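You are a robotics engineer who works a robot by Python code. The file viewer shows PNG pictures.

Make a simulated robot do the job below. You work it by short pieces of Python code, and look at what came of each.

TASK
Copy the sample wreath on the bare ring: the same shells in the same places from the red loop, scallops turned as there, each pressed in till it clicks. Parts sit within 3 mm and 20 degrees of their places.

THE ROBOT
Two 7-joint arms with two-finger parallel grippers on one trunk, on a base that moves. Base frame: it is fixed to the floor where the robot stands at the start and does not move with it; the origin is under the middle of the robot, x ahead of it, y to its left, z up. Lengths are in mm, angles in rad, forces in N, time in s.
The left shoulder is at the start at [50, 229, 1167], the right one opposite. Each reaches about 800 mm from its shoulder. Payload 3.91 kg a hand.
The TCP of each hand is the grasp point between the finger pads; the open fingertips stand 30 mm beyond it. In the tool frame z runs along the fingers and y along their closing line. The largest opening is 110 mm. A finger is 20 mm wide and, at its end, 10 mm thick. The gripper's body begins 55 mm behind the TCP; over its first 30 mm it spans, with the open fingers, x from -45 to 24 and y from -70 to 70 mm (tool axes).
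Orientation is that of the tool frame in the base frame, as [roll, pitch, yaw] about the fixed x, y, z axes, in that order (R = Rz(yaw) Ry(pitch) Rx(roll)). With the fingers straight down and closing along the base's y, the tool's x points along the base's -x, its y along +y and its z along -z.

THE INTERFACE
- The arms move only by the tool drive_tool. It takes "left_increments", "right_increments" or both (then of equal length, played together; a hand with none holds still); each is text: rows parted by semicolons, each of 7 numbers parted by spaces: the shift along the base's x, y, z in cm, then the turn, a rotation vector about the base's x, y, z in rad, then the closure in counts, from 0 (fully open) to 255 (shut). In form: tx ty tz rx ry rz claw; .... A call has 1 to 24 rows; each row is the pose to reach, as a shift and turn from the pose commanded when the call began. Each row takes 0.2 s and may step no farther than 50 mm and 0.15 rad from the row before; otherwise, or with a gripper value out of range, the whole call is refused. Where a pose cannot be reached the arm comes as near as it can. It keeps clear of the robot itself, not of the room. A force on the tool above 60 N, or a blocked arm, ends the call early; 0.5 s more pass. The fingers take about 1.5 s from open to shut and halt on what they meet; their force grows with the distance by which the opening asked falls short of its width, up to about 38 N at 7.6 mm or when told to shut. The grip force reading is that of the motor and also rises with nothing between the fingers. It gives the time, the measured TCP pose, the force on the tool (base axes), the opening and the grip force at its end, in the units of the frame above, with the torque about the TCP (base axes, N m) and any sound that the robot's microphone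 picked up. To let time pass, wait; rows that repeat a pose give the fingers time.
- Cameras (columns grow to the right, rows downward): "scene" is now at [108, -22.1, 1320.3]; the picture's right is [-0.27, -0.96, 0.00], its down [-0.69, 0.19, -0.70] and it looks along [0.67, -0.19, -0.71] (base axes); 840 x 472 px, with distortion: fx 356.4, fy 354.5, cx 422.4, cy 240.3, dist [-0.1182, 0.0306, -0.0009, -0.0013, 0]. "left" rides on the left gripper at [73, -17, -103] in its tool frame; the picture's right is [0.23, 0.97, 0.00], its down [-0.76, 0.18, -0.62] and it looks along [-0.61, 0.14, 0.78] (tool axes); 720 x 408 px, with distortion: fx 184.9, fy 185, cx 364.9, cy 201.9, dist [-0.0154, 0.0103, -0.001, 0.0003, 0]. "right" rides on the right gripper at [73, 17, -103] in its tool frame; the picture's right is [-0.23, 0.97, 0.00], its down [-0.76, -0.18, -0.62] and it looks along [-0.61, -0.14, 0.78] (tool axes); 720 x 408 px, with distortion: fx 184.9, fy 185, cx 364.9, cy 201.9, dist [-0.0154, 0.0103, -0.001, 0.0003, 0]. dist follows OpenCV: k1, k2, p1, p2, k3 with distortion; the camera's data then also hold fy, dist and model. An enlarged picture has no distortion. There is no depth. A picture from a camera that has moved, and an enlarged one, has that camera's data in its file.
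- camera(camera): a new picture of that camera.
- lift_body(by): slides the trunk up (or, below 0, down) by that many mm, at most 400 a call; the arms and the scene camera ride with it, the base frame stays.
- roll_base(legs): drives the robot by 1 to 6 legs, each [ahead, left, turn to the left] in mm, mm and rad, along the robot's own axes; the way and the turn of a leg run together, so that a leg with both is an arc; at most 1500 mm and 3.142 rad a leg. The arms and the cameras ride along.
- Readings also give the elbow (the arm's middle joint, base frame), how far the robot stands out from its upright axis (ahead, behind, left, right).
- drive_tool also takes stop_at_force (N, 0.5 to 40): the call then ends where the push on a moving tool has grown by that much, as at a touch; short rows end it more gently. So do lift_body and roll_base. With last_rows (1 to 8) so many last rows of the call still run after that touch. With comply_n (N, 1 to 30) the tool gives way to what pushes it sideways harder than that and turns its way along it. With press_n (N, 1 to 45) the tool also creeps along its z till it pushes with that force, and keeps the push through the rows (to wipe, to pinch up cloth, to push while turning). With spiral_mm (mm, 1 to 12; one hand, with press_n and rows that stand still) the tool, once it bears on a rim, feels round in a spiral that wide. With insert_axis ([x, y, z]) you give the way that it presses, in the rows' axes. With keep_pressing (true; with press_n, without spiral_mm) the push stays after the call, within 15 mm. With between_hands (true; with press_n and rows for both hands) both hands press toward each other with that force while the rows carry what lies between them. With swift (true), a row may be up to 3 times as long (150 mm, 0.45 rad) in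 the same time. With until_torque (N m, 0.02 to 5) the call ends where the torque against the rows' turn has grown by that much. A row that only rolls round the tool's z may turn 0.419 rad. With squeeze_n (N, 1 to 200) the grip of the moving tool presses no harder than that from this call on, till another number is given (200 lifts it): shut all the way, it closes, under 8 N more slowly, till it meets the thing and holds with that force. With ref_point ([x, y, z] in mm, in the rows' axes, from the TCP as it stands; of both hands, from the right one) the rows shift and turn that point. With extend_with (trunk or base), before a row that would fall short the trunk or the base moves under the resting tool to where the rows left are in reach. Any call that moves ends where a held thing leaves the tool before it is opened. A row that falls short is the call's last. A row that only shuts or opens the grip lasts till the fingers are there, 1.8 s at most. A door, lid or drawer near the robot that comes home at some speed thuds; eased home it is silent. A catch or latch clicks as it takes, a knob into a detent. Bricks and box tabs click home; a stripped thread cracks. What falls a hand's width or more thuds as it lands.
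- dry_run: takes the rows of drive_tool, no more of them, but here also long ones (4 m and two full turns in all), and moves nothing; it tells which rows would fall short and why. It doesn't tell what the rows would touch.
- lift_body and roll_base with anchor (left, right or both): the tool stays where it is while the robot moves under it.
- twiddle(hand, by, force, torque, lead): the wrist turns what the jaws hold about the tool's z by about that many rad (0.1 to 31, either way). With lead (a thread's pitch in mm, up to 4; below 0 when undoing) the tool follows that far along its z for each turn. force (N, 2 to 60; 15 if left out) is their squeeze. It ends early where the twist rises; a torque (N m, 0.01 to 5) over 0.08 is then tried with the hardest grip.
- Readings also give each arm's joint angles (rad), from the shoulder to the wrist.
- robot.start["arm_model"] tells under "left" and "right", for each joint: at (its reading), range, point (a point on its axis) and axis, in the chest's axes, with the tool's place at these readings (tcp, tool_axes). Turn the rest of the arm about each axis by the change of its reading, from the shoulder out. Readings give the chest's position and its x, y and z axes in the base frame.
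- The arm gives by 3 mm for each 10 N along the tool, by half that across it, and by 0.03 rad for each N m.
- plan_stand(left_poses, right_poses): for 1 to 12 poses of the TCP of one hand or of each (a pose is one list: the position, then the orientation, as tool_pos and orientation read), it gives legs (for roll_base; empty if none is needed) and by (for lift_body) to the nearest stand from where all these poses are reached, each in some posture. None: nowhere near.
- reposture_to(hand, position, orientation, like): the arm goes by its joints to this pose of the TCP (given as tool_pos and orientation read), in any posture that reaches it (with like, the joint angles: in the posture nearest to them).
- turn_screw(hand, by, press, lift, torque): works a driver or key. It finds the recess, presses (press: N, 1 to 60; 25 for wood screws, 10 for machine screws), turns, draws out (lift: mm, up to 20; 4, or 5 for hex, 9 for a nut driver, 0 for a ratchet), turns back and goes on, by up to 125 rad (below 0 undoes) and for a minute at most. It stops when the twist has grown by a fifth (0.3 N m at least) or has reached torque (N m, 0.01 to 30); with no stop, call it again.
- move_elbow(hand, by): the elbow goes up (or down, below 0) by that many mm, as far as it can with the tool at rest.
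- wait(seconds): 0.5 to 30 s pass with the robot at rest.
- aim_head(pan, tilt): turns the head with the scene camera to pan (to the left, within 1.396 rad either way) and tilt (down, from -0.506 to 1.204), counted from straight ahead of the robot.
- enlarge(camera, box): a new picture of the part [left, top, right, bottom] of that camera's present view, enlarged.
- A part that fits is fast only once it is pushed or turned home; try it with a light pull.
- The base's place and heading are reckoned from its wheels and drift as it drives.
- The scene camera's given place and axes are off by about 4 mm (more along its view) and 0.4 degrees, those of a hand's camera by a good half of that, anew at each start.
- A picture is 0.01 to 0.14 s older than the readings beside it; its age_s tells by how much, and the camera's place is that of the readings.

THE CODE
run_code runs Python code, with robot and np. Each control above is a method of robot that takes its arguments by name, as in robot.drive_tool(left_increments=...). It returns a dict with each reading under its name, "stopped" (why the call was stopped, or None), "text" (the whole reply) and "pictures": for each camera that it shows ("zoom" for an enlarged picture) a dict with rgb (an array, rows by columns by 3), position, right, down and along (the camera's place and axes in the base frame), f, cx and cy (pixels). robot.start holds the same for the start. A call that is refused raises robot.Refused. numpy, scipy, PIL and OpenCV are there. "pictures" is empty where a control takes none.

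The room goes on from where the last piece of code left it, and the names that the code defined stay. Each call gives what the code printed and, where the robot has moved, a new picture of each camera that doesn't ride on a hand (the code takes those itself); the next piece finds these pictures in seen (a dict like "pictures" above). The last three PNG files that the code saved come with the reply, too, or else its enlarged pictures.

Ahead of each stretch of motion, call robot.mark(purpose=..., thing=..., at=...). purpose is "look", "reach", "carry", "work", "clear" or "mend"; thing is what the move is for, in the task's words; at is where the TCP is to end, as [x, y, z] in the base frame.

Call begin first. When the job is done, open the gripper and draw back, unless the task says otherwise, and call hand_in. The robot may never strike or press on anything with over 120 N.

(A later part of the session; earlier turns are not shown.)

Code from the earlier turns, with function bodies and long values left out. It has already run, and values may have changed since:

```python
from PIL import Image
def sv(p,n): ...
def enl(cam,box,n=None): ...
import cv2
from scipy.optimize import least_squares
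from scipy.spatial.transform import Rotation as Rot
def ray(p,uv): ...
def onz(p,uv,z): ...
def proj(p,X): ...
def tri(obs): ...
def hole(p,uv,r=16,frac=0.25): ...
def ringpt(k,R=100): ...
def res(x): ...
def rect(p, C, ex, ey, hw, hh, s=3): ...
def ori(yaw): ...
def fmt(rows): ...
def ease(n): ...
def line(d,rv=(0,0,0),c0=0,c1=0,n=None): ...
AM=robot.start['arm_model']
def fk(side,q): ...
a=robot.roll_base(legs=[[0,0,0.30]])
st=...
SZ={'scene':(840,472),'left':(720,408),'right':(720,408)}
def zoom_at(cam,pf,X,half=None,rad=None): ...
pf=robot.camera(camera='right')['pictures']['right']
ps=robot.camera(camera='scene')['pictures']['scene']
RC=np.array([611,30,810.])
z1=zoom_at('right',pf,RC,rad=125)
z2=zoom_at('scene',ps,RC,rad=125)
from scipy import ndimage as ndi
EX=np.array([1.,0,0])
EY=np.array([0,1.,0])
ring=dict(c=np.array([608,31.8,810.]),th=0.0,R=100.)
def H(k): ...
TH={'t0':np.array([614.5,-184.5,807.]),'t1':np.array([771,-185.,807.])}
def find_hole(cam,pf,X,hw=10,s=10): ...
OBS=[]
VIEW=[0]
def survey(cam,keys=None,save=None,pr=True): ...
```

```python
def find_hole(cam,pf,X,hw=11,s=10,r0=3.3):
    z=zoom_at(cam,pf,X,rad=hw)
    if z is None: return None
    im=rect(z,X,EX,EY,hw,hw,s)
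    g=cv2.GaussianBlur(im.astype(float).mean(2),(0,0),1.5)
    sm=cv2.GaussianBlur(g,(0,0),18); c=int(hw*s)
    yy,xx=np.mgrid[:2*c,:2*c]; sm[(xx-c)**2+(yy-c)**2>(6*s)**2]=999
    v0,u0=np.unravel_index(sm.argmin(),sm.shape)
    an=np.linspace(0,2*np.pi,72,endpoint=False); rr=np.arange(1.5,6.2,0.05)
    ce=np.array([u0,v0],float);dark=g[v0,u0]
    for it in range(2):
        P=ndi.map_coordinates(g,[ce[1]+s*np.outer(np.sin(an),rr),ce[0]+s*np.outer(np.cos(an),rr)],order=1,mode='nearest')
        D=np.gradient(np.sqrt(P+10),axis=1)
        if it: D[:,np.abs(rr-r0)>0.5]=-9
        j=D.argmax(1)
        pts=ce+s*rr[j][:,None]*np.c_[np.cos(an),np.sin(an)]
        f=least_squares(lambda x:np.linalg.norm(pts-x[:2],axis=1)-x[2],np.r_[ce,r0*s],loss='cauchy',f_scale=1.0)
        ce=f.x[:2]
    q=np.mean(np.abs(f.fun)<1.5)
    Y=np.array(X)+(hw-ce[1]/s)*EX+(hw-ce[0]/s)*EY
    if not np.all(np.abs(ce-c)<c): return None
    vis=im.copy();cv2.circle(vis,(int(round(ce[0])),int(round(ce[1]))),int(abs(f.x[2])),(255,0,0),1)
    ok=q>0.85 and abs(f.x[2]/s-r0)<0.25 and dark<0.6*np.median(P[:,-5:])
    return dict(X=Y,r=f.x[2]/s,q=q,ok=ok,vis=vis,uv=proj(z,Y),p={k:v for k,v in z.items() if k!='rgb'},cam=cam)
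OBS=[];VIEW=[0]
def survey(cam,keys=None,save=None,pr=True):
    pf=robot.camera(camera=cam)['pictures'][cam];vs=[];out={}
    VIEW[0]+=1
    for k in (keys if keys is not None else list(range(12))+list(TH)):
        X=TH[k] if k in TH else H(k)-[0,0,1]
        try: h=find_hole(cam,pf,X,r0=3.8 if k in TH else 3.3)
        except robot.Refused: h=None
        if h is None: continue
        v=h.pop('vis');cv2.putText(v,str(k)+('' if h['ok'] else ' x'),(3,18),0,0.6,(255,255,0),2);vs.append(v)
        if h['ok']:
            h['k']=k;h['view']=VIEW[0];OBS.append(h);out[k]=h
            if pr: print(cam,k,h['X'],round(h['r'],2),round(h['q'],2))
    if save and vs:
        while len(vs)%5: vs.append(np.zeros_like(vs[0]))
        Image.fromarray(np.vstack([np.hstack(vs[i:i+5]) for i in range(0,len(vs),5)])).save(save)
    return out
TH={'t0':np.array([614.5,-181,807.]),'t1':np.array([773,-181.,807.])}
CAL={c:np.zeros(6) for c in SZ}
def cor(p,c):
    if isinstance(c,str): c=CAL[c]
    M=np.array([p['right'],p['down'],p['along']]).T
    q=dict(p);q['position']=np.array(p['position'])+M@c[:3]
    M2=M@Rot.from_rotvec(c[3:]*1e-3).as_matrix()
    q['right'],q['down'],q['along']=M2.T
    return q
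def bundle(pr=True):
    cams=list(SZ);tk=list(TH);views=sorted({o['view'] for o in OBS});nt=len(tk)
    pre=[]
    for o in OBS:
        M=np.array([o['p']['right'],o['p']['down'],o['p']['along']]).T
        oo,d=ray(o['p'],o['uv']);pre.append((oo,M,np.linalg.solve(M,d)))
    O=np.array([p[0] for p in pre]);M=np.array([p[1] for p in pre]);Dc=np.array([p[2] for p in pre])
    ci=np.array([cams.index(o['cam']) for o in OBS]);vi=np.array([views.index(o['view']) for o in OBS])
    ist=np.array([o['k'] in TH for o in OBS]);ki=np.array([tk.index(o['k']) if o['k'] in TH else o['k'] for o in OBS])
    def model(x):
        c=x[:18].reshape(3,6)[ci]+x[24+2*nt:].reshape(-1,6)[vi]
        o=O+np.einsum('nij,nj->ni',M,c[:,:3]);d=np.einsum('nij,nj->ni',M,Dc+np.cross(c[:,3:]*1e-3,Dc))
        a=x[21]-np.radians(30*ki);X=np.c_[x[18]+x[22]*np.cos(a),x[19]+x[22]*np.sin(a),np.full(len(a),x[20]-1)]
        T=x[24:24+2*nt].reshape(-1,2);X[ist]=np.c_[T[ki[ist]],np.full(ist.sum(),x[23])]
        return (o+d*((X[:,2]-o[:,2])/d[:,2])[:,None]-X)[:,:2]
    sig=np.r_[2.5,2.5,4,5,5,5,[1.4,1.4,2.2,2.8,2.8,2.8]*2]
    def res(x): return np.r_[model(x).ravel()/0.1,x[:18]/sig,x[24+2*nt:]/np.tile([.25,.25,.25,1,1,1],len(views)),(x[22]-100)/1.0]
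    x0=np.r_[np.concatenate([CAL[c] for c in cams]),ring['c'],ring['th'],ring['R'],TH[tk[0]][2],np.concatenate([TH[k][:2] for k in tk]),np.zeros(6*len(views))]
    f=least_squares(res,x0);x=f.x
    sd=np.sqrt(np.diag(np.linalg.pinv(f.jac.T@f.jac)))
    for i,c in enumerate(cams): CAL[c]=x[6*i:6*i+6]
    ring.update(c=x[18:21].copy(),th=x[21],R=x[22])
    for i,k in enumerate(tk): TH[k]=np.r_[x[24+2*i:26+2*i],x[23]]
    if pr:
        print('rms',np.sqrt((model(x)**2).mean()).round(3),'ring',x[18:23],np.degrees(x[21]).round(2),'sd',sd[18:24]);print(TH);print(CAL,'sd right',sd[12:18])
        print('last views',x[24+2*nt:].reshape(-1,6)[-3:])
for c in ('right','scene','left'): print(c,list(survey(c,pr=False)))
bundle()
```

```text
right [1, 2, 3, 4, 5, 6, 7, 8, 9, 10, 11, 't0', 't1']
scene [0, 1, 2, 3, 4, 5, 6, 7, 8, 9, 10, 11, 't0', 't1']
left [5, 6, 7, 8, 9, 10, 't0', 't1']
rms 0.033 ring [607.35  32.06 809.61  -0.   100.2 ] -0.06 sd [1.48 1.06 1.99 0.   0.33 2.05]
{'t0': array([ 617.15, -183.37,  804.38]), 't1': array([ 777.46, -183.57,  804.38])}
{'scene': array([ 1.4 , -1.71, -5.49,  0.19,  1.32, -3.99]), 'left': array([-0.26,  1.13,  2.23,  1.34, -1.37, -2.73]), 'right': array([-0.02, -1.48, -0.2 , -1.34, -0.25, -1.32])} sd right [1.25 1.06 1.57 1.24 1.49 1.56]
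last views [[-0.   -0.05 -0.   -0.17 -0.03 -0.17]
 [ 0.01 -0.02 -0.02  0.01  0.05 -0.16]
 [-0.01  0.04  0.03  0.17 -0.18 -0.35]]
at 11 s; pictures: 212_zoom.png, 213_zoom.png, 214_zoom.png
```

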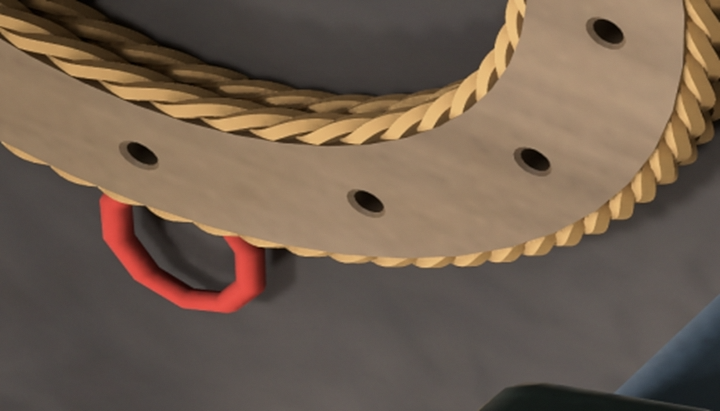

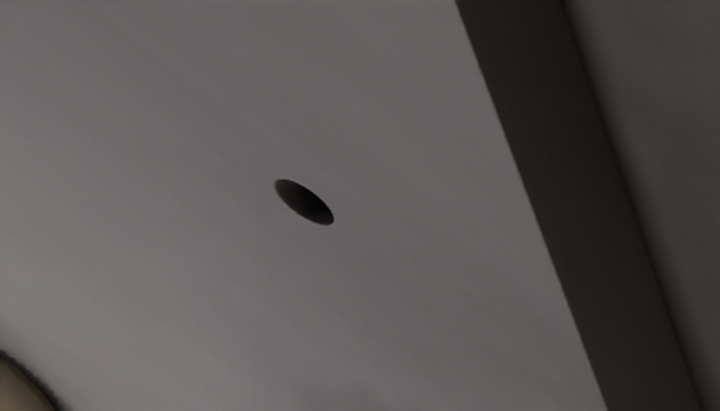

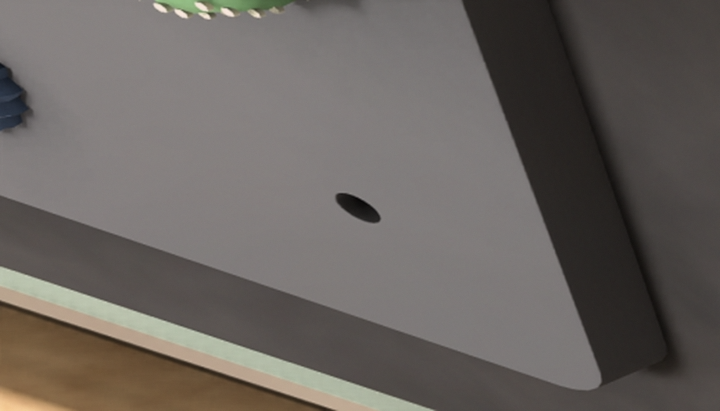

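```python
def Rt(psi): return Rot.from_euler('xyz',ori(psi)).as_matrix()
CH=np.array(st['chest position']);CA=np.array(st['chest axes']).T
def ik(X,psi,q0,ez=None):
    lo,hi=np.array(AM['right']['range']).T
    def r(q):
        t,R,P=fk('right',q)
        e=[CH+CA@t-X,200*Rot.from_matrix((CA@R)@Rt(psi).T).as_rotvec(),0.05*(q-q0)]
        if ez is not None: e.append([0.05*(P[3][2]+CH[2]-ez)])
        return np.concatenate(e)
    f=least_squares(r,np.clip(q0,lo+.01,hi-.01),bounds=(lo,hi));return f.x,np.abs(f.fun[:6]).max(),CH+CA@fk('right',f.x)[2][3]
def G(i,j):
    ex=(TH['t1']-TH['t0']);ex/=np.linalg.norm(ex);ey=np.array([-ex[1],ex[0],0])
    return (TH['t0']+TH['t1'])/2+ex*80*(i-2)-ey*75*j
q0=np.array([1.3,0.9,-1.3,1.8,-1.4,1.5,-1.0])
for X,psi in [(G(1,1)+[0,0,110],-60),(G(1,1)+[0,0,32],-60),(G(0,0)+[0,0,32],40),(G(0,0)+[0,0,32],-140),(G(0,3)+[0,0,32],-60),(G(3,3)+[0,0,32],-30),(G(3,2)+[0,0,32],-10),(H(11)+[0,0,32],-60),(H(8)+[0,0,32],0),(H(7)+[0,0,32],-120),(H(1)+[0,0,32],-180)]:
    print(X,psi,*ik(X,np.radians(psi),q0,1120))
pf=robot.camera(camera='right')['pictures']['right']
ims=[]
for i in (3,2,1,0):
    row=[]
    for j in range(4):
        z=zoom_at('right',pf,G(i,j),rad=28)
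        im=rect(cor(z,'right'),G(i,j)+[0,0,6],EX,EY,28,28,5)
        cv2.circle(im,(140,140),90,(255,0,0),1);cv2.drawMarker(im,(140,140),(255,0,0),0,14)
        row.append(im)
    ims.append(np.hstack(row))
Image.fromarray(np.vstack(ims)).save('a.png')
```

```text
[ 617.21 -258.37  914.38] -60 [ 0.48  1.41 -0.6   2.03 -1.75  1.53 -1.24] 5.334601831918917e-05 [ 405.52 -471.26 1120.02]
[ 617.21 -258.37  836.38] -60 [ 0.79  1.39 -1.17  1.94 -1.84  1.27 -1.22] 2.2418785474928008e-05 [ 419.17 -464.27 1120.01]
[ 537.3  -183.28  836.38] 40 [ 1.04  1.33 -1.54  2.25 -1.99  1.28 -2.55] 1.9522933431529696e-05 [ 439.94 -451.88 1120.  ]
[ 537.3  -183.28  836.38] -140 [ 1.04  1.33 -1.54  2.25 -1.99  1.28  0.59] 3.102052440633719e-05 [ 439.96 -451.87 1120.  ]
[ 537.03 -408.28  836.38] -60 [ 1.9   1.98 -2.27  1.98 -1.85  1.27 -1.69] 8.682269613377259e-06 [ 267.   -501.55 1120.01]
[ 777.03 -408.57  836.38] -30 [ 1.26  1.13 -1.59  0.91 -1.49  1.25 -2.54] 3.0937937708586105e-05 [ 491.33 -409.86 1119.99]
[ 777.12 -333.57  836.38] -10 [ 1.28  1.09 -1.6   1.09 -1.56  1.25 -2.66] 2.395579656422342e-05 [ 499.53 -401.19 1120.  ]
[694.18  82.06 841.61] -60 [ 1.43  0.32 -1.79  1.22 -1.61  1.27 -0.87] 1.004519197067566e-05 [ 579.13 -181.24 1120.  ]
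[557.35 118.9  841.61] 0 [ 1.43  0.28 -1.83  1.64 -1.73  1.28 -1.43] 8.613137197244214e-06 [ 578.24 -167.69 1120.  ]
[520.63  82.26 841.61] -120 [ 1.43  0.38 -1.86  1.86 -1.8   1.29  0.8 ] 2.888290973628215e-05 [ 579.39 -199.02 1120.  ]
[694.07 -18.14 841.61] -180 [ 1.4   0.63 -1.75  1.48 -1.69  1.28  1.19] 2.7335461418890514e-05 [ 568.3  -276.51 1120.  ]
at 11 s; pictures: a.png
```

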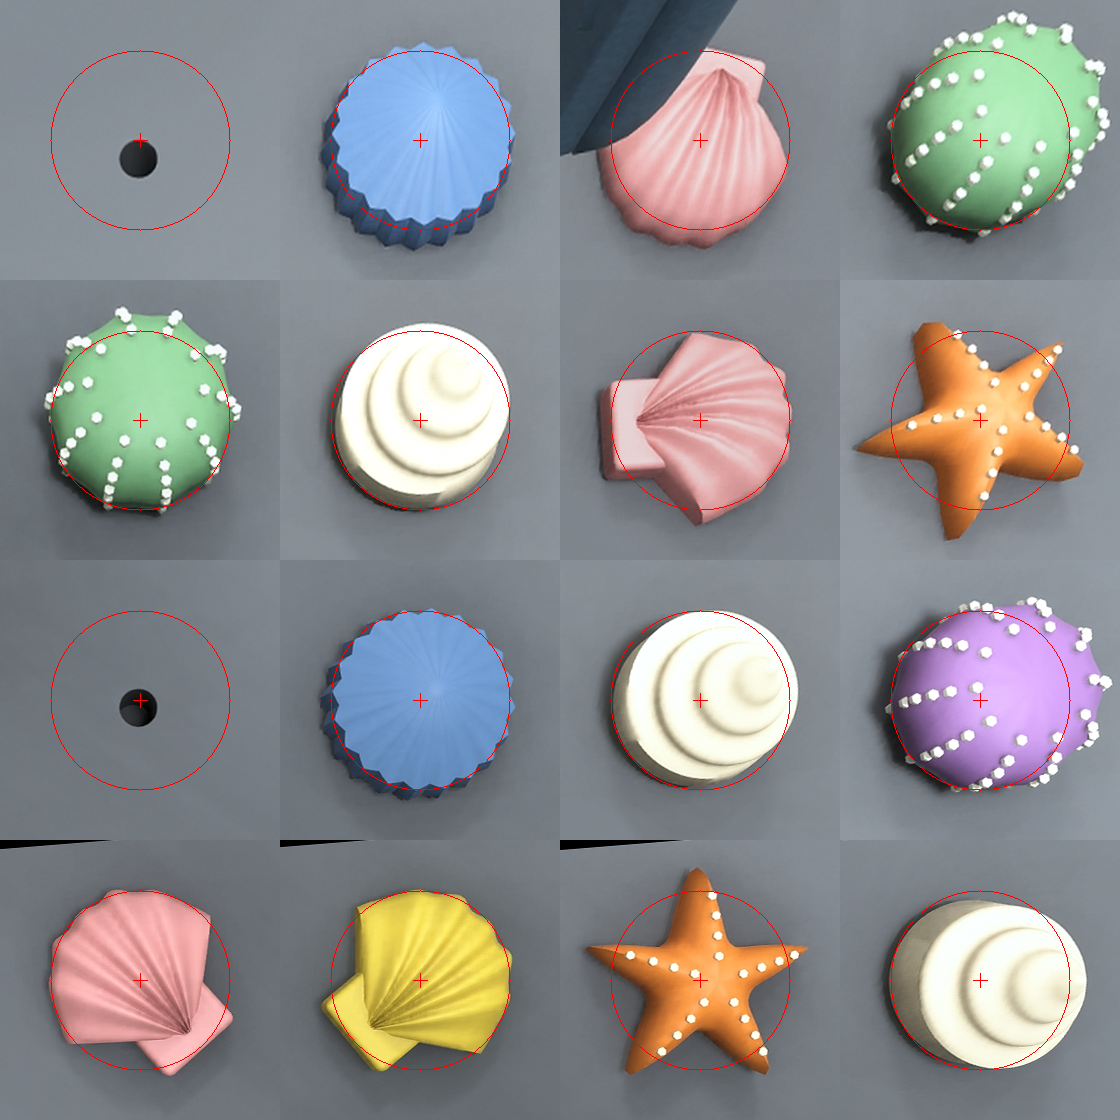

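```python
X=G(1,1)+[0,0,125]
ql,e,el=ik(X,np.radians(-60),np.array([0.3,1.2,-0.4,2.0,-1.7,1.7,-1.2]),1060);print(ql,e,el)
robot.mark(purpose='reach',thing='blue shell',at=list(map(float,G(1,1)+[0,0,32])))
st=robot.reposture_to(hand='right',position=list(map(float,X)),orientation=[np.pi,0,np.radians(120)],like=list(map(float,ql)));print(st['text'])
print(list(survey('right',save='b.png')));bundle()
pf=robot.camera(camera='right')['pictures']['right']; sv(pf,'a.png')
```

```text
[ 0.2   1.21 -0.14  2.04 -1.87  1.79 -1.29] 6.719968439483637e-06 [ 399.47 -456.97 1060.  ]
time_s: 13.8
left_tool_pos: [295.3, 389.3, 1129.7]
left_orientation: [3.141, 0.003, -2.836]
left_wrist_force: [0.0, -0.3, 0.4]
left_moment: [-0.01, 0.0, -0.02]
left_grip_width: 110.2
left_finger_force: 0.1
left_joint angles: [1.855, 1.496, -1.185, 2.368, -1.042, 2.002, -2.145]
left_elbow: [80.0, 545.4, 1184.4]
right_tool_pos: [617.3, -258.1, 929.0]
right_orientation: [-3.141, -0.001, 2.093]
right_wrist_force: [0.3, -0.6, -0.8]
right_moment: [0.0, 0.01, 0.03]
right_grip_width: 110.1
right_finger_force: 0.0
right_joint angles: [0.215, 1.236, -0.175, 2.04, -1.843, 1.761, -1.276]
right_elbow: [398.1, -459.3, 1070.3]
trunk travel left (down, up): [-387.0, 116.0]
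robot x, y, heading: [155.6, 13.0, 0.31]
stands out: [430.0, 295.0, 600.0, 591.0]
chest position: [155.4, 8.4, 1167.1]
chest axes: [[0.9531, 0.3026, 0.0], [-0.3026, 0.9531, 0.0], [0.0, 0.0, 1.0]]
head pan, tilt: [-0.66, 0.88]
stops so far: 1
right t0 [ 618.4  -183.57  804.38] 3.79 1.0
right t1 [ 778.95 -184.08  804.38] 3.8 1.0
['t0', 't1']
rms 0.033 ring [608.15  32.31 808.66  -0.   100.36] -0.05 sd [0.53 0.55 1.37 0.   0.18 1.39]
{'t0': array([ 618.03, -183.47,  803.38]), 't1': array([ 778.6 , -183.65,  803.38])}
{'scene': array([ 1.23, -1.77, -5.25,  0.18,  1.17, -4.1 ]), 'left': array([ 0.17,  1.28,  2.68,  1.25, -1.16, -2.84]), 'right': array([-0.15, -1.05,  0.46, -1.35,  0.16, -1.63])} sd right [0.45 0.8  1.02 1.22 1.39 1.44]
last views [[ 0.01 -0.02 -0.02  0.01  0.05 -0.16]
 [ 0.01  0.04  0.03  0.16 -0.15 -0.36]
 [-0.01  0.05 -0.03 -0.12  0.35 -0.17]]
at 14 s; pictures: scene, b.png, a.png
```

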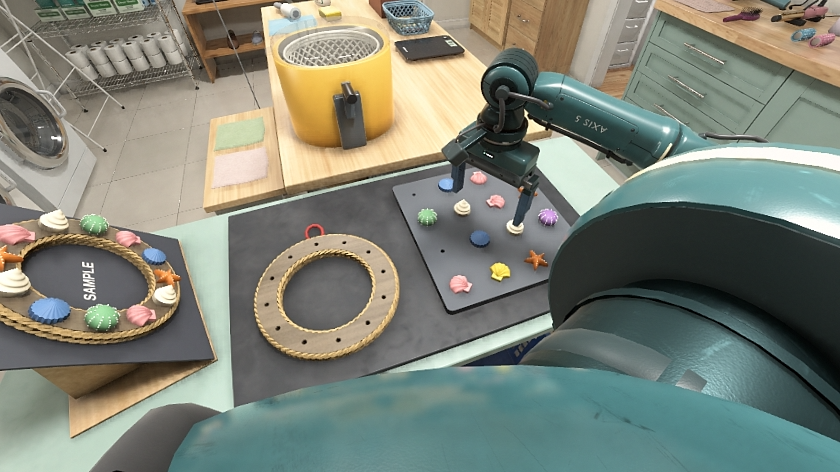

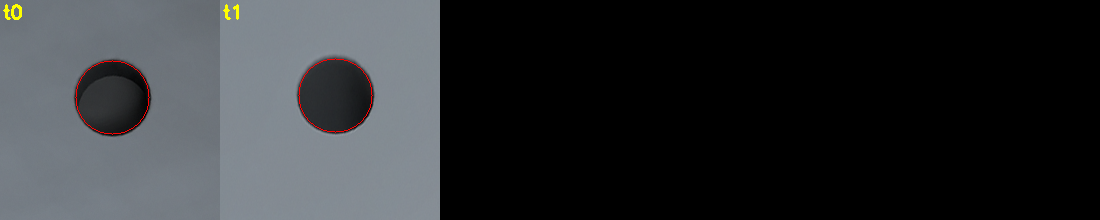

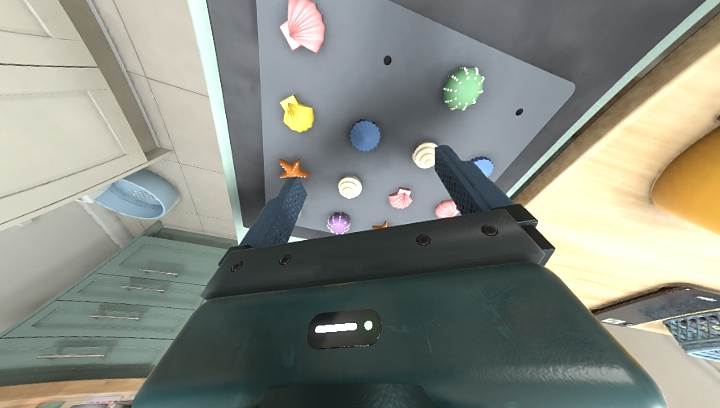

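```python
def pose(s=None):
    s=s or st
    return np.array(s['right_tool_pos'],float),Rot.from_euler('xyz',s['right_orientation']).as_matrix()
T,Rm=pose()
ims=[]
for sg in(-1,1):
    tip=T+Rm@np.array([0,sg*55,20])
    z=zoom_at('right',pf,tip,half=34);im=z['rgb'].copy()
    for cc,col in((z,(0,255,0)),(cor(z,'right'),(255,0,0))):
        pts=[T+Rm@np.array([x,sg*55.05,zz]) for x,zz in((-10,0),(-10,30),(10,30),(10,0))]
        cv2.polylines(im,[np.round(proj(cc,pts)).astype(np.int32)],False,col,1)
    ims.append(im)
Image.fromarray(np.vstack(ims)).save('a.png')
ps=robot.camera(camera='scene')['pictures']['scene']
z=zoom_at('scene',ps,T,half=40);im=z['rgb'].copy()
for sg in(-1,1):
    pts=[T+Rm@np.array([x,sg*55.05,zz]) for x,zz in((-10,0),(-10,30),(10,30),(10,0))]
    cv2.polylines(im,[np.round(proj(cor(z,'scene'),pts)).astype(np.int32)],False,(255,0,0),1)
Image.fromarray(im).save('b.png')
```

```text
at 14 s; pictures: a.png, b.png
```

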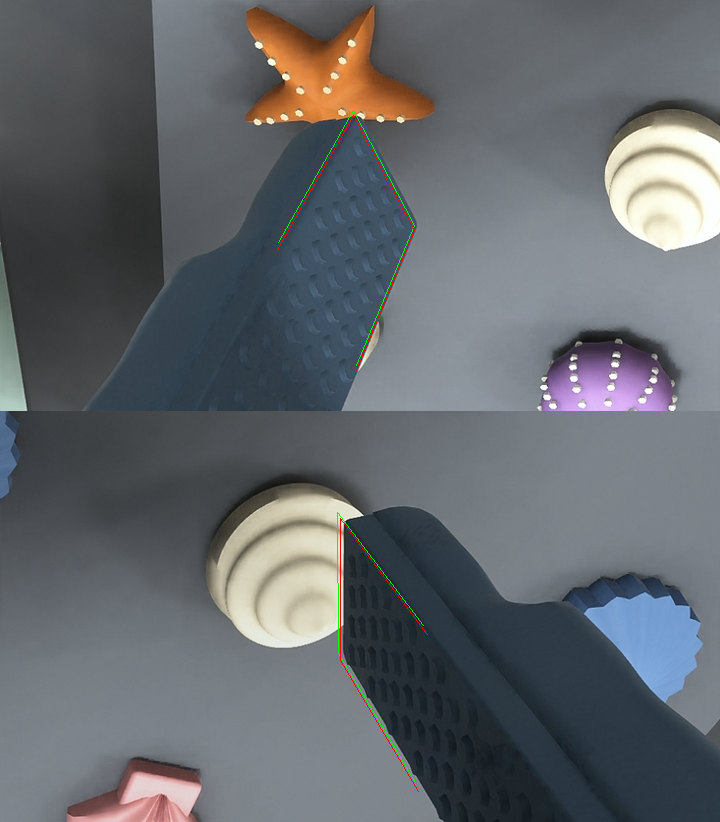

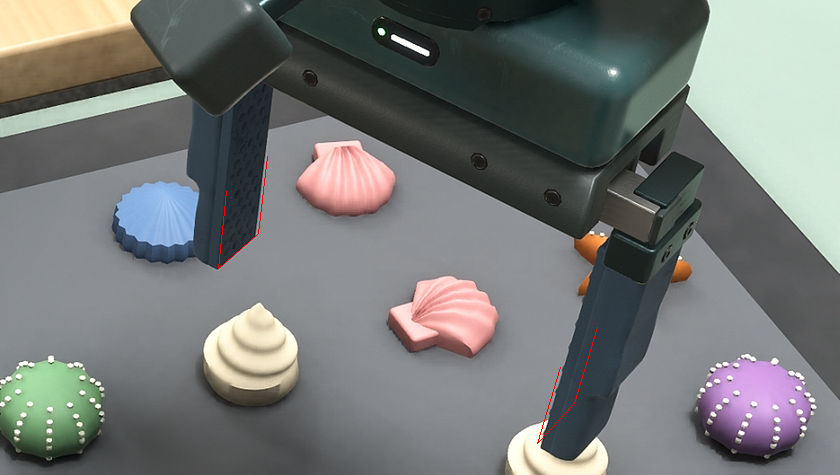

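```python
import inspect
def cnt(w): return 255*(1-w/110.)
CL=[0]
def short(a):
    print('t',a['time_s'],'pos',a['right_tool_pos'],'ori',a['right_orientation'],'F',a['right_wrist_force'],'M',a['right_moment'],'w',a['right_grip_width'],'gf',a['right_finger_force'],'q',a['right_joint angles'],'el',a['right_elbow'][2])
    skip=('time_s','left','right_tool','right_ori','right_wrist','right_mom','right_grip','right_fing','right_joint','right_elbow','trunk t','robot x','stands','chest','head pan','stops so')
    for l in a['text'].split('\n'):
        if not l.startswith(skip): print('   >>',l)
def psi_of(Rm): return np.arctan2(-Rm[1,0],-Rm[0,0])
PSI=[np.radians(-60)]
def drive(rows,**kw):
    global st
    st=robot.drive_tool(right_increments=fmt(rows),**kw);CL[0]=rows[-1][6];short(st);return st
def rotrows(psi,ss):
    T,Rm=pose();p0=psi_of(Rm);p0=PSI[0]+(p0-PSI[0]+np.pi)%(2*np.pi)-np.pi
    fix=Rot.from_matrix(Rt(p0)@Rm.T).as_rotvec()
    if np.linalg.norm(fix)<0.003: fix*=0
    return [(Rot.from_rotvec([0,0,(psi-p0)*s])*Rot.from_rotvec(fix*s)).as_rotvec() for s in ss]
def straight(X,psi=None,w=None,n=None,cfrac=1.0,**kw):
    psi=PSI[0] if psi is None else np.radians(psi)
    T,Rm=pose();d=np.array(X)-T;c1=CL[0] if w is None else cnt(w)
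    if n is None: n=int(max(2,np.ceil(np.linalg.norm(d)/15),np.ceil(abs(psi-PSI[0])/0.11)))
    ss=ease(n);rv=rotrows(psi,ss)
    rows=[np.r_[d*s/10,r,CL[0]+(c1-CL[0])*min(1,(i+1)/n/cfrac)] for i,(s,r) in enumerate(zip(ss,rv))]
    a=drive(rows,**kw);PSI[0]=psi;return a
def mark(p,t,X): robot.mark(purpose=p,thing=t,at=[round(float(v),1) for v in X])
def bundle(pr=True,since=0):
    OB=[o for o in OBS if o['view']>=since]
    cams=list(SZ);tk=[k for k in TH if any(o['k']==k for o in OB)];views=sorted({o['view'] for o in OB});nt=len(tk)
    pre=[]
    for o in OB:
        M=np.array([o['p']['right'],o['p']['down'],o['p']['along']]).T
        oo,d=ray(o['p'],o['uv']);pre.append((oo,M,np.linalg.solve(M,d)))
    O=np.array([p[0] for p in pre]);M=np.array([p[1] for p in pre]);Dc=np.array([p[2] for p in pre])
    ci=np.array([cams.index(o['cam']) for o in OB]);vi=np.array([views.index(o['view']) for o in OB])
    ist=np.array([o['k'] in TH for o in OB]);ki=np.array([tk.index(o['k']) if o['k'] in TH else o['k'] for o in OB])
    def model(x):
        c=x[:18].reshape(3,6)[ci]+x[24+2*nt:].reshape(-1,6)[vi]
        o=O+np.einsum('nij,nj->ni',M,c[:,:3]);d=np.einsum('nij,nj->ni',M,Dc+np.cross(c[:,3:]*1e-3,Dc))
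        a=x[21]-np.radians(30*ki);X=np.c_[x[18]+x[22]*np.cos(a),x[19]+x[22]*np.sin(a),np.full(len(a),x[20]-1)]
        T=x[24:24+2*nt].reshape(-1,2);X[ist]=np.c_[T[ki[ist]],np.full(ist.sum(),x[23])]
        return (o+d*((X[:,2]-o[:,2])/d[:,2])[:,None]-X)[:,:2]
    sig=np.r_[2.5,2.5,4,5,5,5,[1.2,1.0,1.5,2.8,2.8,2.8]*2]
    def res(x): return np.r_[model(x).ravel()/0.1,x[:18]/sig,x[24+2*nt:]/np.tile([.25,.25,.25,1,1,1],len(views)),(x[22]-100)/0.03]
    x0=np.r_[np.concatenate([CAL[c] for c in cams]),ring['c'],ring['th'],ring['R'],TH[tk[0]][2],np.concatenate([TH[k][:2] for k in tk]),np.zeros(6*len(views))]
    f=least_squares(res,x0);x=f.x
    sd=np.sqrt(np.diag(np.linalg.pinv(f.jac.T@f.jac)))
    for i,c in enumerate(cams): CAL[c]=x[6*i:6*i+6]
    ring.update(c=x[18:21].copy(),th=x[21],R=x[22])
    for i,k in enumerate(tk): TH[k]=np.r_[x[24+2*i:26+2*i],x[23]]
    if pr:
        print('rms',np.sqrt((model(x)**2).mean()).round(3),'ring',x[18:23],np.degrees(x[21]).round(2),'sd',sd[18:24]);print(TH);print(CAL,'sd right',sd[12:18])
        print('last views',x[24+2*nt:].reshape(-1,6)[-3:])
bundle()
X=G(1,1)+[0,0,32.3];print(X)
mark('reach','blue shell',X)
straight(X,w=52,n=9,cfrac=0.45)
print(list(survey('right',keys=list(TH))));bundle()
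def look(name='a.png',half=45):
    pf=robot.camera(camera='right')['pictures']['right'];T,Rm=pose()
    z=zoom_at('right',pf,T+Rm@[0,0,30],half=half);sv(z,name);return z
def look2(cam,X,name,half=30):
    pf=robot.camera(camera=cam)['pictures'][cam]
    z=zoom_at(cam,pf,X,half=half)
    if z is not None and name: sv(z,name)
    return z
z=look();look2('left',G(1,1)+[0,0,10],'b.png');look2('scene',G(1,1)+[0,0,10],'c.png');
```

```text
rms 0.036 ring [607.6   31.62 810.43  -0.   100.01] -0.01 sd [0.46 0.4  0.91 0.   0.03 0.95]
{'t0': array([ 617.7 , -183.43,  805.1 ]), 't1': array([ 777.7 , -183.46,  805.1 ])}
{'scene': array([ 1.74, -2.54, -4.64,  0.13,  0.68, -4.76]), 'left': array([-1.84,  0.93,  1.92,  1.21, -0.56, -3.42]), 'right': array([-0.31, -0.67, -0.06, -1.14,  0.79, -2.23])} sd right [0.44 0.62 0.78 1.21 1.34 1.34]
last views [[ 0.02 -0.03 -0.02  0.01  0.03 -0.19]
 [-0.08  0.06  0.05  0.15 -0.07 -0.44]
 [-0.08  0.11 -0.15 -0.15  0.49 -0.1 ]]
[ 617.69 -258.43  837.4 ]
t 16.0 pos [616.8, -258.0, 838.5] ori [-3.141, 0.0, 2.092] F [-0.3, 0.4, 0.3] M [0.0, -0.01, 0.0] w 52.5 gf 0.0 q [0.098, 1.157, -0.288, 1.948, -2.018, 1.564, -1.325] el 1042.3
   >> right joints allow a turn about the tool's z of: [4.712, -1.745]
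right t0 [ 617.18 -184.04  805.1 ] 3.75 1.0
right t1 [ 775.99 -184.5   805.1 ] 3.73 1.0
['t0', 't1']
rms 0.041 ring [607.37  31.81 810.18  -0.   100.02] -0.03 sd [0.43 0.34 0.9  0.   0.03 0.94]
{'t0': array([ 617.51, -183.36,  804.6 ]), 't1': array([ 777.6 , -183.45,  804.6 ])}
{'scene': array([ 1.57, -2.17, -4.73,  0.04,  0.9 , -4.35]), 'left': array([-1.69,  0.79,  1.89,  0.94, -0.34, -3.02]), 'right': array([ 0.03, -0.62, -0.3 , -0.89,  0.59, -2.07])} sd right [0.38 0.61 0.76 1.18 1.3  1.31]
last views [[-0.07  0.05  0.05  0.12 -0.04 -0.39]
 [-0.3   0.    0.03 -0.08 -0.69 -0.88]
 [ 0.24  0.25 -0.35 -0.31  1.53  0.91]]
at 16 s; pictures: scene, a.png, c.png
```

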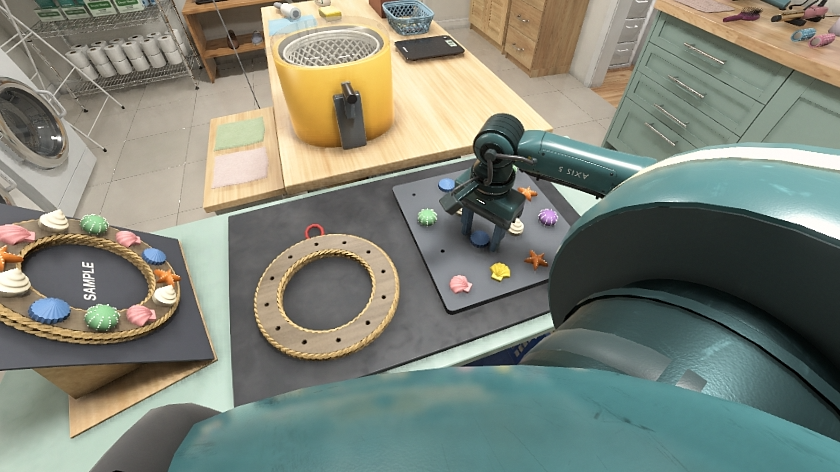

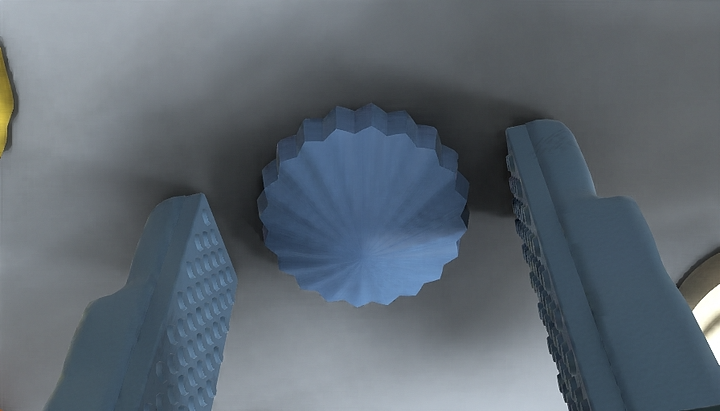

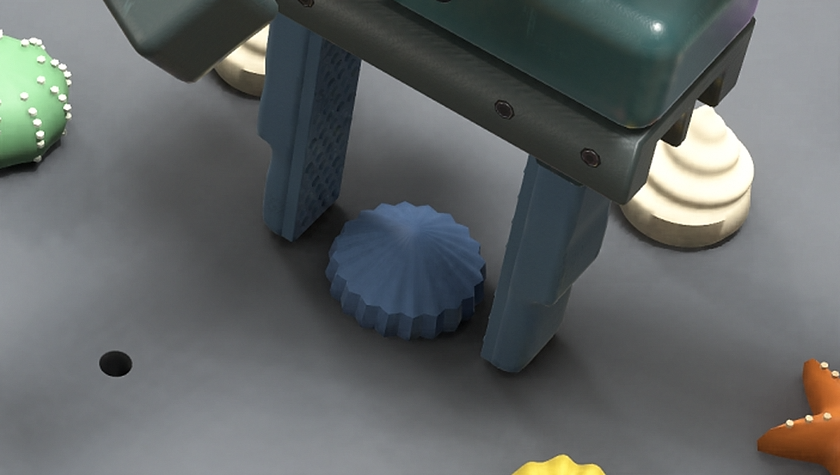

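```python
T,Rm=pose();d=G(1,1)+[0,0,32.6]-T;print(d)
drive([np.r_[d/10,0,0,0,CL[0]],np.r_[d/10,0,0,0,255]],squeeze_n=30)
z=look();look2('scene',G(1,1)+[0,0,10],'c.png');
Tg,Rg=pose()
```

```text
[ 0.71 -0.36 -1.3 ]
t 17.3 pos [618.4, -258.3, 836.4] ori [-3.14, 0.001, 2.092] F [0.4, 0.4, -0.1] M [0.03, 0.03, -0.03] w 34.7 gf 29.9 q [0.103, 1.154, -0.293, 1.941, -2.021, 1.562, -1.33] el 1038.7
   >> right joints allow a turn about the tool's z of: [4.712, -1.745]
at 17 s; pictures: scene, a.png, c.png
```

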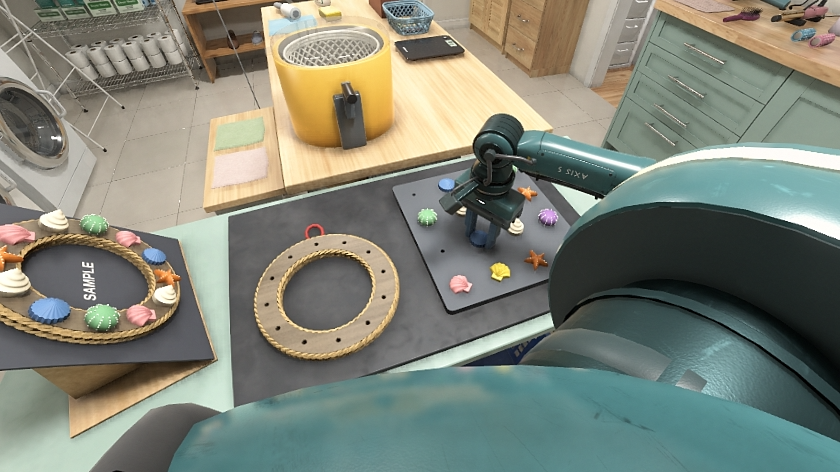

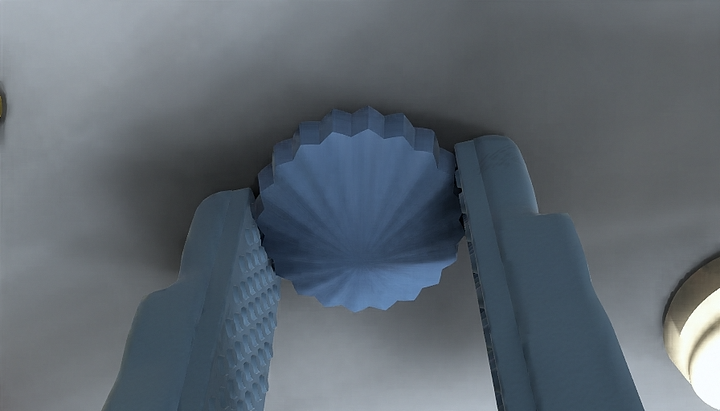

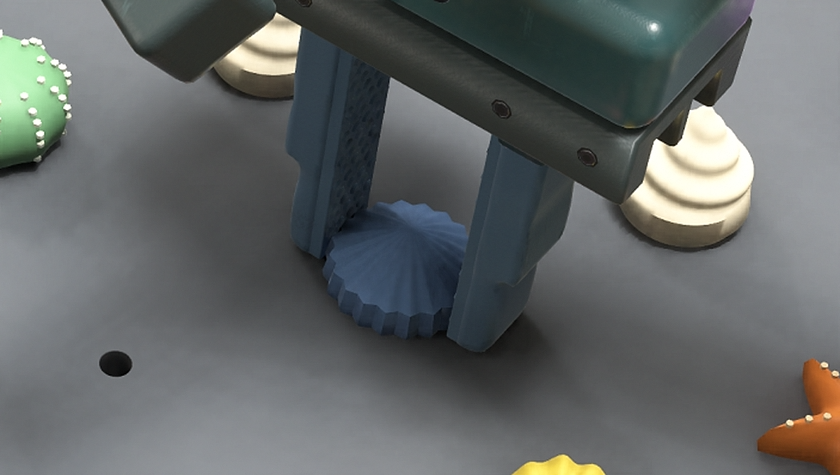

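```python
CMD=dict(p=np.array([618.4,-258.55,836.25]),R=Rt(np.radians(-60.05)))
def sm(t): t=np.clip(t,0,1);return 3*t**2-2*t**3
def sm2(t): t=np.clip(t,0,1);return 0.25*t+0.75*sm(t)
def resync():
    T,Rm=pose();CMD.update(p=T,R=Rm)
def play(P,psis,cs,**kw):
    # absolute positions, yaw angles and closures -> rows
    p0=psi_of(CMD['R']);fix=Rot.from_matrix(CMD['R']@Rt(p0).T).as_rotvec();n=len(P)
    rows=[]
    for i,(p,a,c) in enumerate(zip(P,psis,cs)):
        Rw=Rot.from_rotvec(fix*(1-(i+1)/n)).as_matrix()@Rt(a)
        rows.append(np.r_[(np.array(p)-CMD['p'])/10,Rot.from_matrix(Rw@CMD['R'].T).as_rotvec(),c])
    if kw.pop('check',False):
        t=robot.dry_run(right_increments=fmt(rows))['text']
        if 'every row is in reach' not in t: raise RuntimeError(t)
    a=drive(rows,**kw);PSI[0]=psis[-1]
    if a['stopped'] or 'press_n' in kw or 'comply_n' in kw: resync()
    else: CMD.update(p=np.array(P[-1],float),R=Rw)
    print('   meas-cmd',pose()[0]-CMD['p'],Rot.from_matrix(pose()[1]@CMD['R'].T).as_rotvec()*1000)
    return a
def arc(X,psi,ztop,w=None,nup=4,ndn=4,lead=2.2,tail=1.0,**kw):
    psi=np.radians(psi);p0=CMD['p'];X=np.array(X,float);c1=CL[0] if w is None else cnt(w)
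    m=max(5,np.linalg.norm((X-p0)[:2])*1.38/44,abs(psi-PSI[0])*1.38/0.145)
    f=sm2
    if m+lead+tail>24:
        m=24-lead-tail;f=lambda t:0.8*np.clip(t,0,1)+0.2*sm(t)
    n=int(np.ceil(m+lead+tail));i=np.arange(1,n+1)
    s=f((i-lead)/(n-lead-tail))
    P=p0+np.outer(s,X-p0);P[:,2]=p0[2]+(ztop-p0[2])*sm(i/nup)+(X[2]-ztop)*sm((i-(n-ndn))/ndn)
    return play(P,PSI[0]+(psi-PSI[0])*s,CL[0]+(c1-CL[0])*np.clip((i-lead)/3,0,1),check=True,**kw)
off=Tg-G(1,1);print(off)
X=H(5)+[0,0,off[2]]
mark('carry','blue shell',X)
arc(X+[0,0,24],-60,895)
print(list(survey('right',save='b.png')));bundle()
z=look();look2('left',CMD['p']-[0,0,35],'b.png');look2('scene',CMD['p']-[0,0,35],'c.png');
```

```text
[ 0.89  0.06 31.8 ]
t 19.4 pos [574.2, -149.8, 894.6] ori [3.14, -0.001, 2.1] F [0.4, 0.0, -0.4] M [-0.01, -0.02, 0.0] w 0.2 gf 23.2 q [0.499, 1.03, -0.62, 2.187, -1.99, 1.796, -0.932] el 1024.5
   >> right joints allow a turn about the tool's z of: [4.014, -2.094]
   >> stopped in row 7 (right hand): the held thing left the tool; the commanded pose is now the measured one
   meas-cmd [0. 0. 0.] [0. 0. 0.]
right 1 [695.53 -17.82 809.18] 3.31 1.0
right 2 [658.71 -54.38 809.18] 3.3 1.0
right 3 [608.64 -67.65 809.18] 3.3 1.0
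right 4 [558.65 -54.06 809.18] 3.29 1.0
right t0 [ 618.24 -182.73  804.6 ] 3.78 1.0
[1, 2, 3, 4, 't0']
rms 0.041 ring [608.04  31.71 809.81  -0.   100.03] -0.11 sd [0.39 0.31 0.89 0.   0.03 0.92]
{'t0': array([ 617.81, -183.51,  804.28]), 't1': array([ 777.96, -183.8 ,  804.28])}
{'scene': array([ 1.01, -2.27, -4.24,  0.05,  1.77, -3.34]), 'left': array([-1.79,  1.44,  2.82,  0.93, -1.16, -2.07]), 'right': array([-0.05, -0.49,  0.15, -1.28, -0.12, -1.35])} sd right [0.35 0.6  0.74 1.08 1.16 1.23]
last views [[-0.12 -0.1  -0.04  0.4  -0.25 -0.5 ]
 [ 0.48  0.12 -0.43  0.05  1.82  1.13]
 [-0.45  0.3   0.13 -1.18 -0.64 -0.88]]
at 19 s; pictures: scene, b.png, a.png, c.png
```

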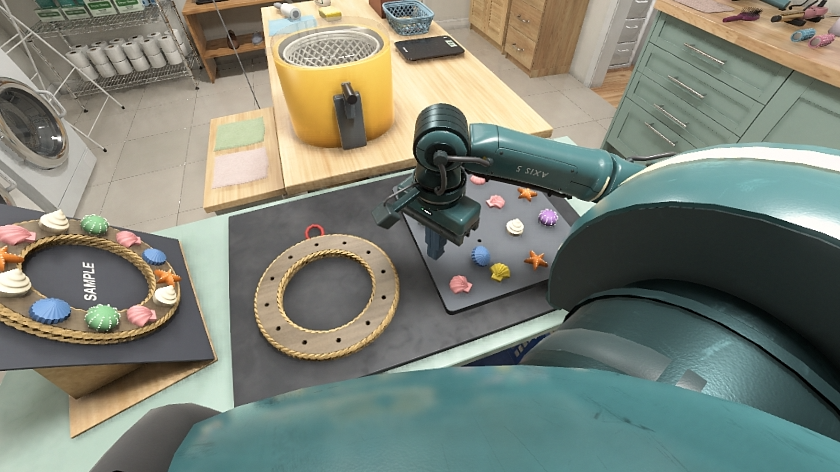

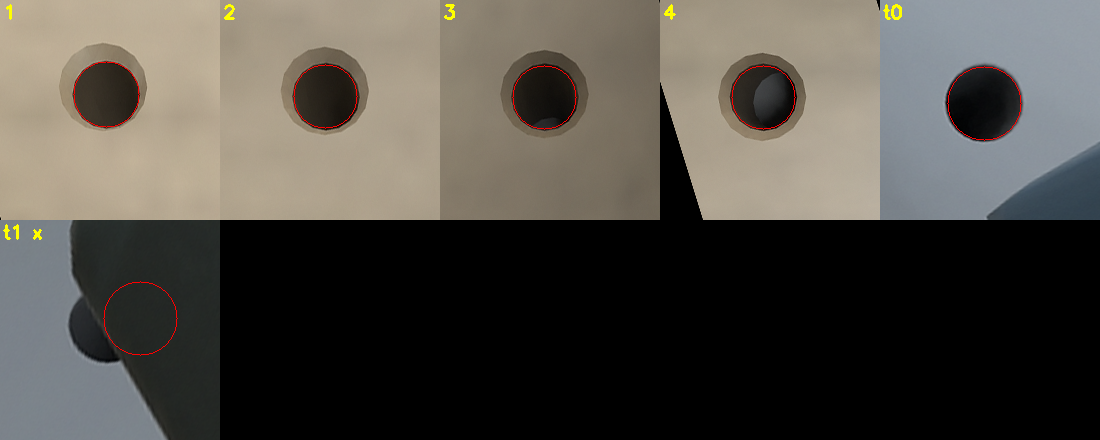

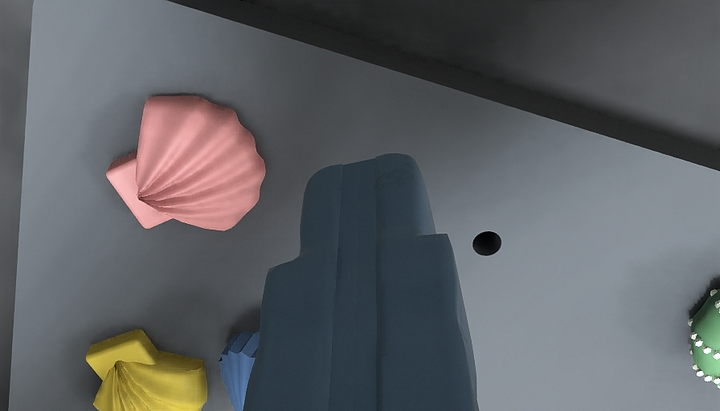

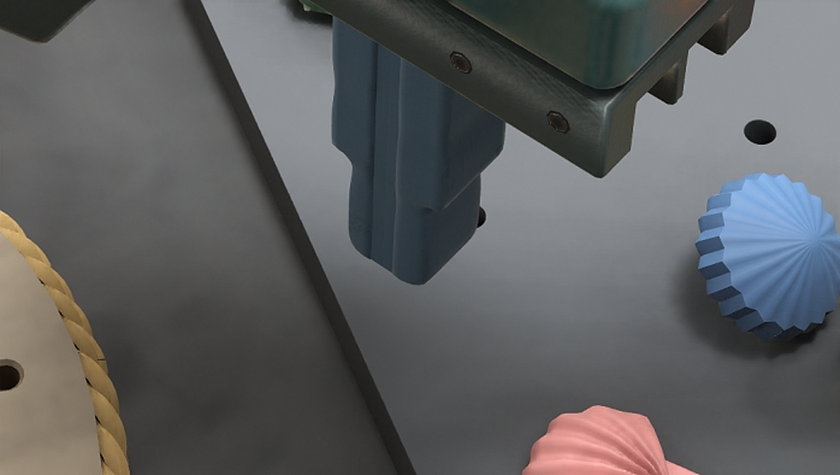

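```python
Xb=np.array([578,-248,815.])
zs=look2('scene',Xb,'a.png',half=22)
zr=look2('right',Xb,'b.png',half=30)
pl=robot.camera(camera='left')['pictures']['left'];sv(pl,'c.png');print(proj(pl,Xb))
print(st['text'])
```

```text
[-116.43   15.92]
time_s: 19.4
left_tool_pos: [295.4, 389.3, 1129.6]
left_orientation: [3.141, 0.003, -2.836]
left_wrist_force: [-0.4, -0.1, 0.6]
left_moment: [0.07, 0.02, 0.0]
left_grip_width: 110.2
left_finger_force: 0.0
left_joint angles: [1.855, 1.497, -1.187, 2.37, -1.044, 2.0, -2.147]
left_elbow: [76.7, 548.6, 1186.0]
right_tool_pos: [574.2, -149.8, 894.6]
right_orientation: [3.14, -0.001, 2.1]
right_wrist_force: [0.4, 0.0, -0.4]
right_moment: [-0.01, -0.02, 0.0]
right_grip_width: 0.2
right_finger_force: 23.2
right_joint angles: [0.499, 1.03, -0.62, 2.187, -1.99, 1.796, -0.932]
right_elbow: [444.7, -412.7, 1024.5]
right joints allow a turn about the tool's z of: [4.014, -2.094]
trunk travel left (down, up): [-387.0, 116.0]
robot x, y, heading: [155.6, 13.0, 0.31]
stands out: [411.0, 295.0, 600.0, 562.0]
chest position: [155.4, 8.5, 1167.1]
chest axes: [[0.9531, 0.3026, 0.0], [-0.3026, 0.9531, 0.0], [0.0, 0.0, 1.0]]
head pan, tilt: [-0.66, 0.88]
stops so far: 1
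stopped in row 7 (right hand): the held thing left the tool; the commanded pose is now the measured one
at 19 s; pictures: a.png, b.png, c.png
```

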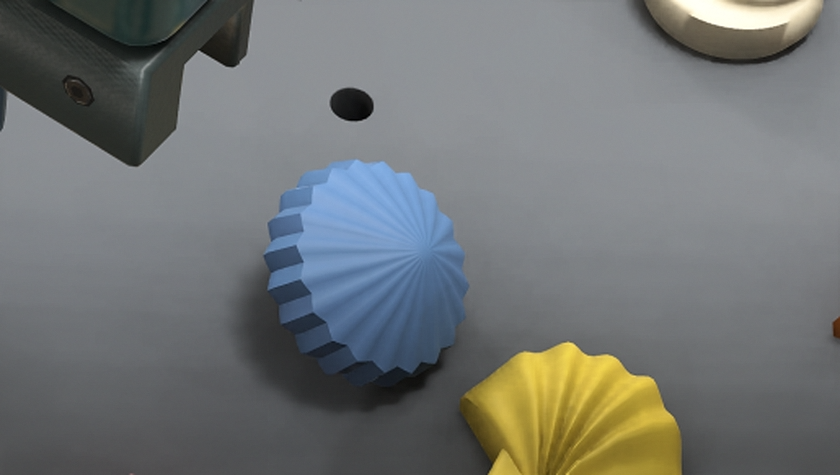

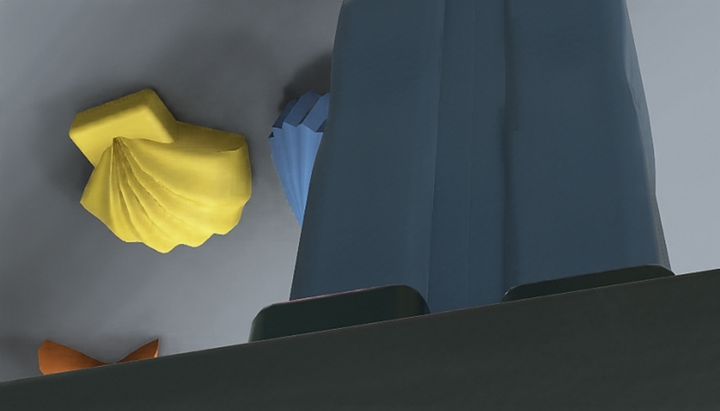

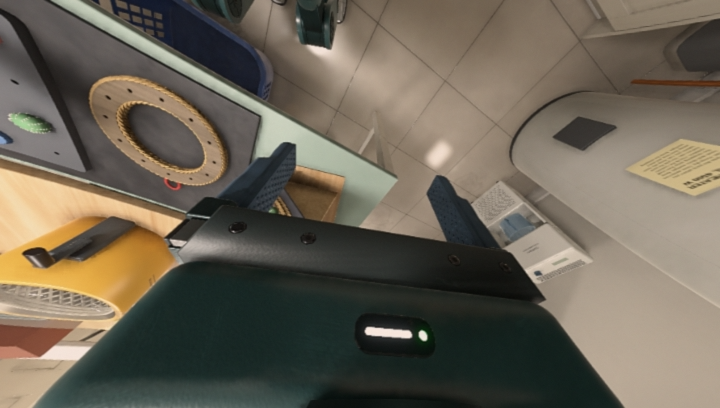

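```python
top=[(357,160),(383,162),(408,174),(433,193),(452,220),(464,250),(469,286),(465,317),(456,343),(436,363),(412,372),(385,371),(357,360),(332,339),(313,311),(302,278),(298,243),(303,210),(315,185),(334,168)]
bot={19:(302,174),18:(281,193),17:(268,222),16:(263,257),15:(267,290),14:(279,322),13:(298,351),12:(322,373),11:(350,385),10:(378,387)}
zc=cor(zs,'scene')
def lim(x):
    Rm=Rot.from_rotvec(x[3:6]).as_matrix();a=-np.arange(20)*2*np.pi/20
    B=np.c_[x[6]*np.cos(a),x[6]*np.sin(a),0*a];Tp=np.c_[x[9]*np.cos(a),x[9]*np.sin(a),0*a+x[7]]
    return B@Rm.T+x[:3],Tp@Rm.T+x[:3],Rm[:,2]*x[8]+x[:3],Rm
def res(x):
    B,Tp,A,Rm=lim(x)
    return np.r_[(proj(zc,Tp)-top).ravel(),(proj(zc,B[list(bot)])-list(bot.values())).ravel(),proj(zc,A)-(424,250),10*(B[:,2].min()-804.5)]
f=least_squares(res,np.r_[578,-248,814,0.5,0,-0.5,19,7,14,19],loss='soft_l1');print(f.x,np.abs(f.fun).max())
B,Tp,A,Rl=lim(f.x);n=Rl[:,2];print(n,np.degrees(np.arccos(n[2])),np.degrees(np.arctan2(n[1],n[0])));xl=f.x
im=zr['rgb'].copy()
for P_ in (B,Tp):
    for uv in proj(cor(zr,'right'),P_): cv2.circle(im,tuple(np.round(uv).astype(int).tolist()),2,(255,0,0),-1)
Image.fromarray(im).save('b.png')
import os;print(sorted(os.listdir('.'))[-10:])
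```

```text
[ 576.07 -236.62  815.85    0.39   -0.52    0.01   18.73    8.36   18.34   18.11] 2.95181210626356
[-0.48 -0.37  0.8 ] 37.30792972192638 -142.6685753765766
['b.png', 'c.png', 'l.png', 'now.json', 'pics', 'printed.txt', 'r.png', 'rr.png', 's.png', 't.png']
at 19 s; pictures: b.png
```

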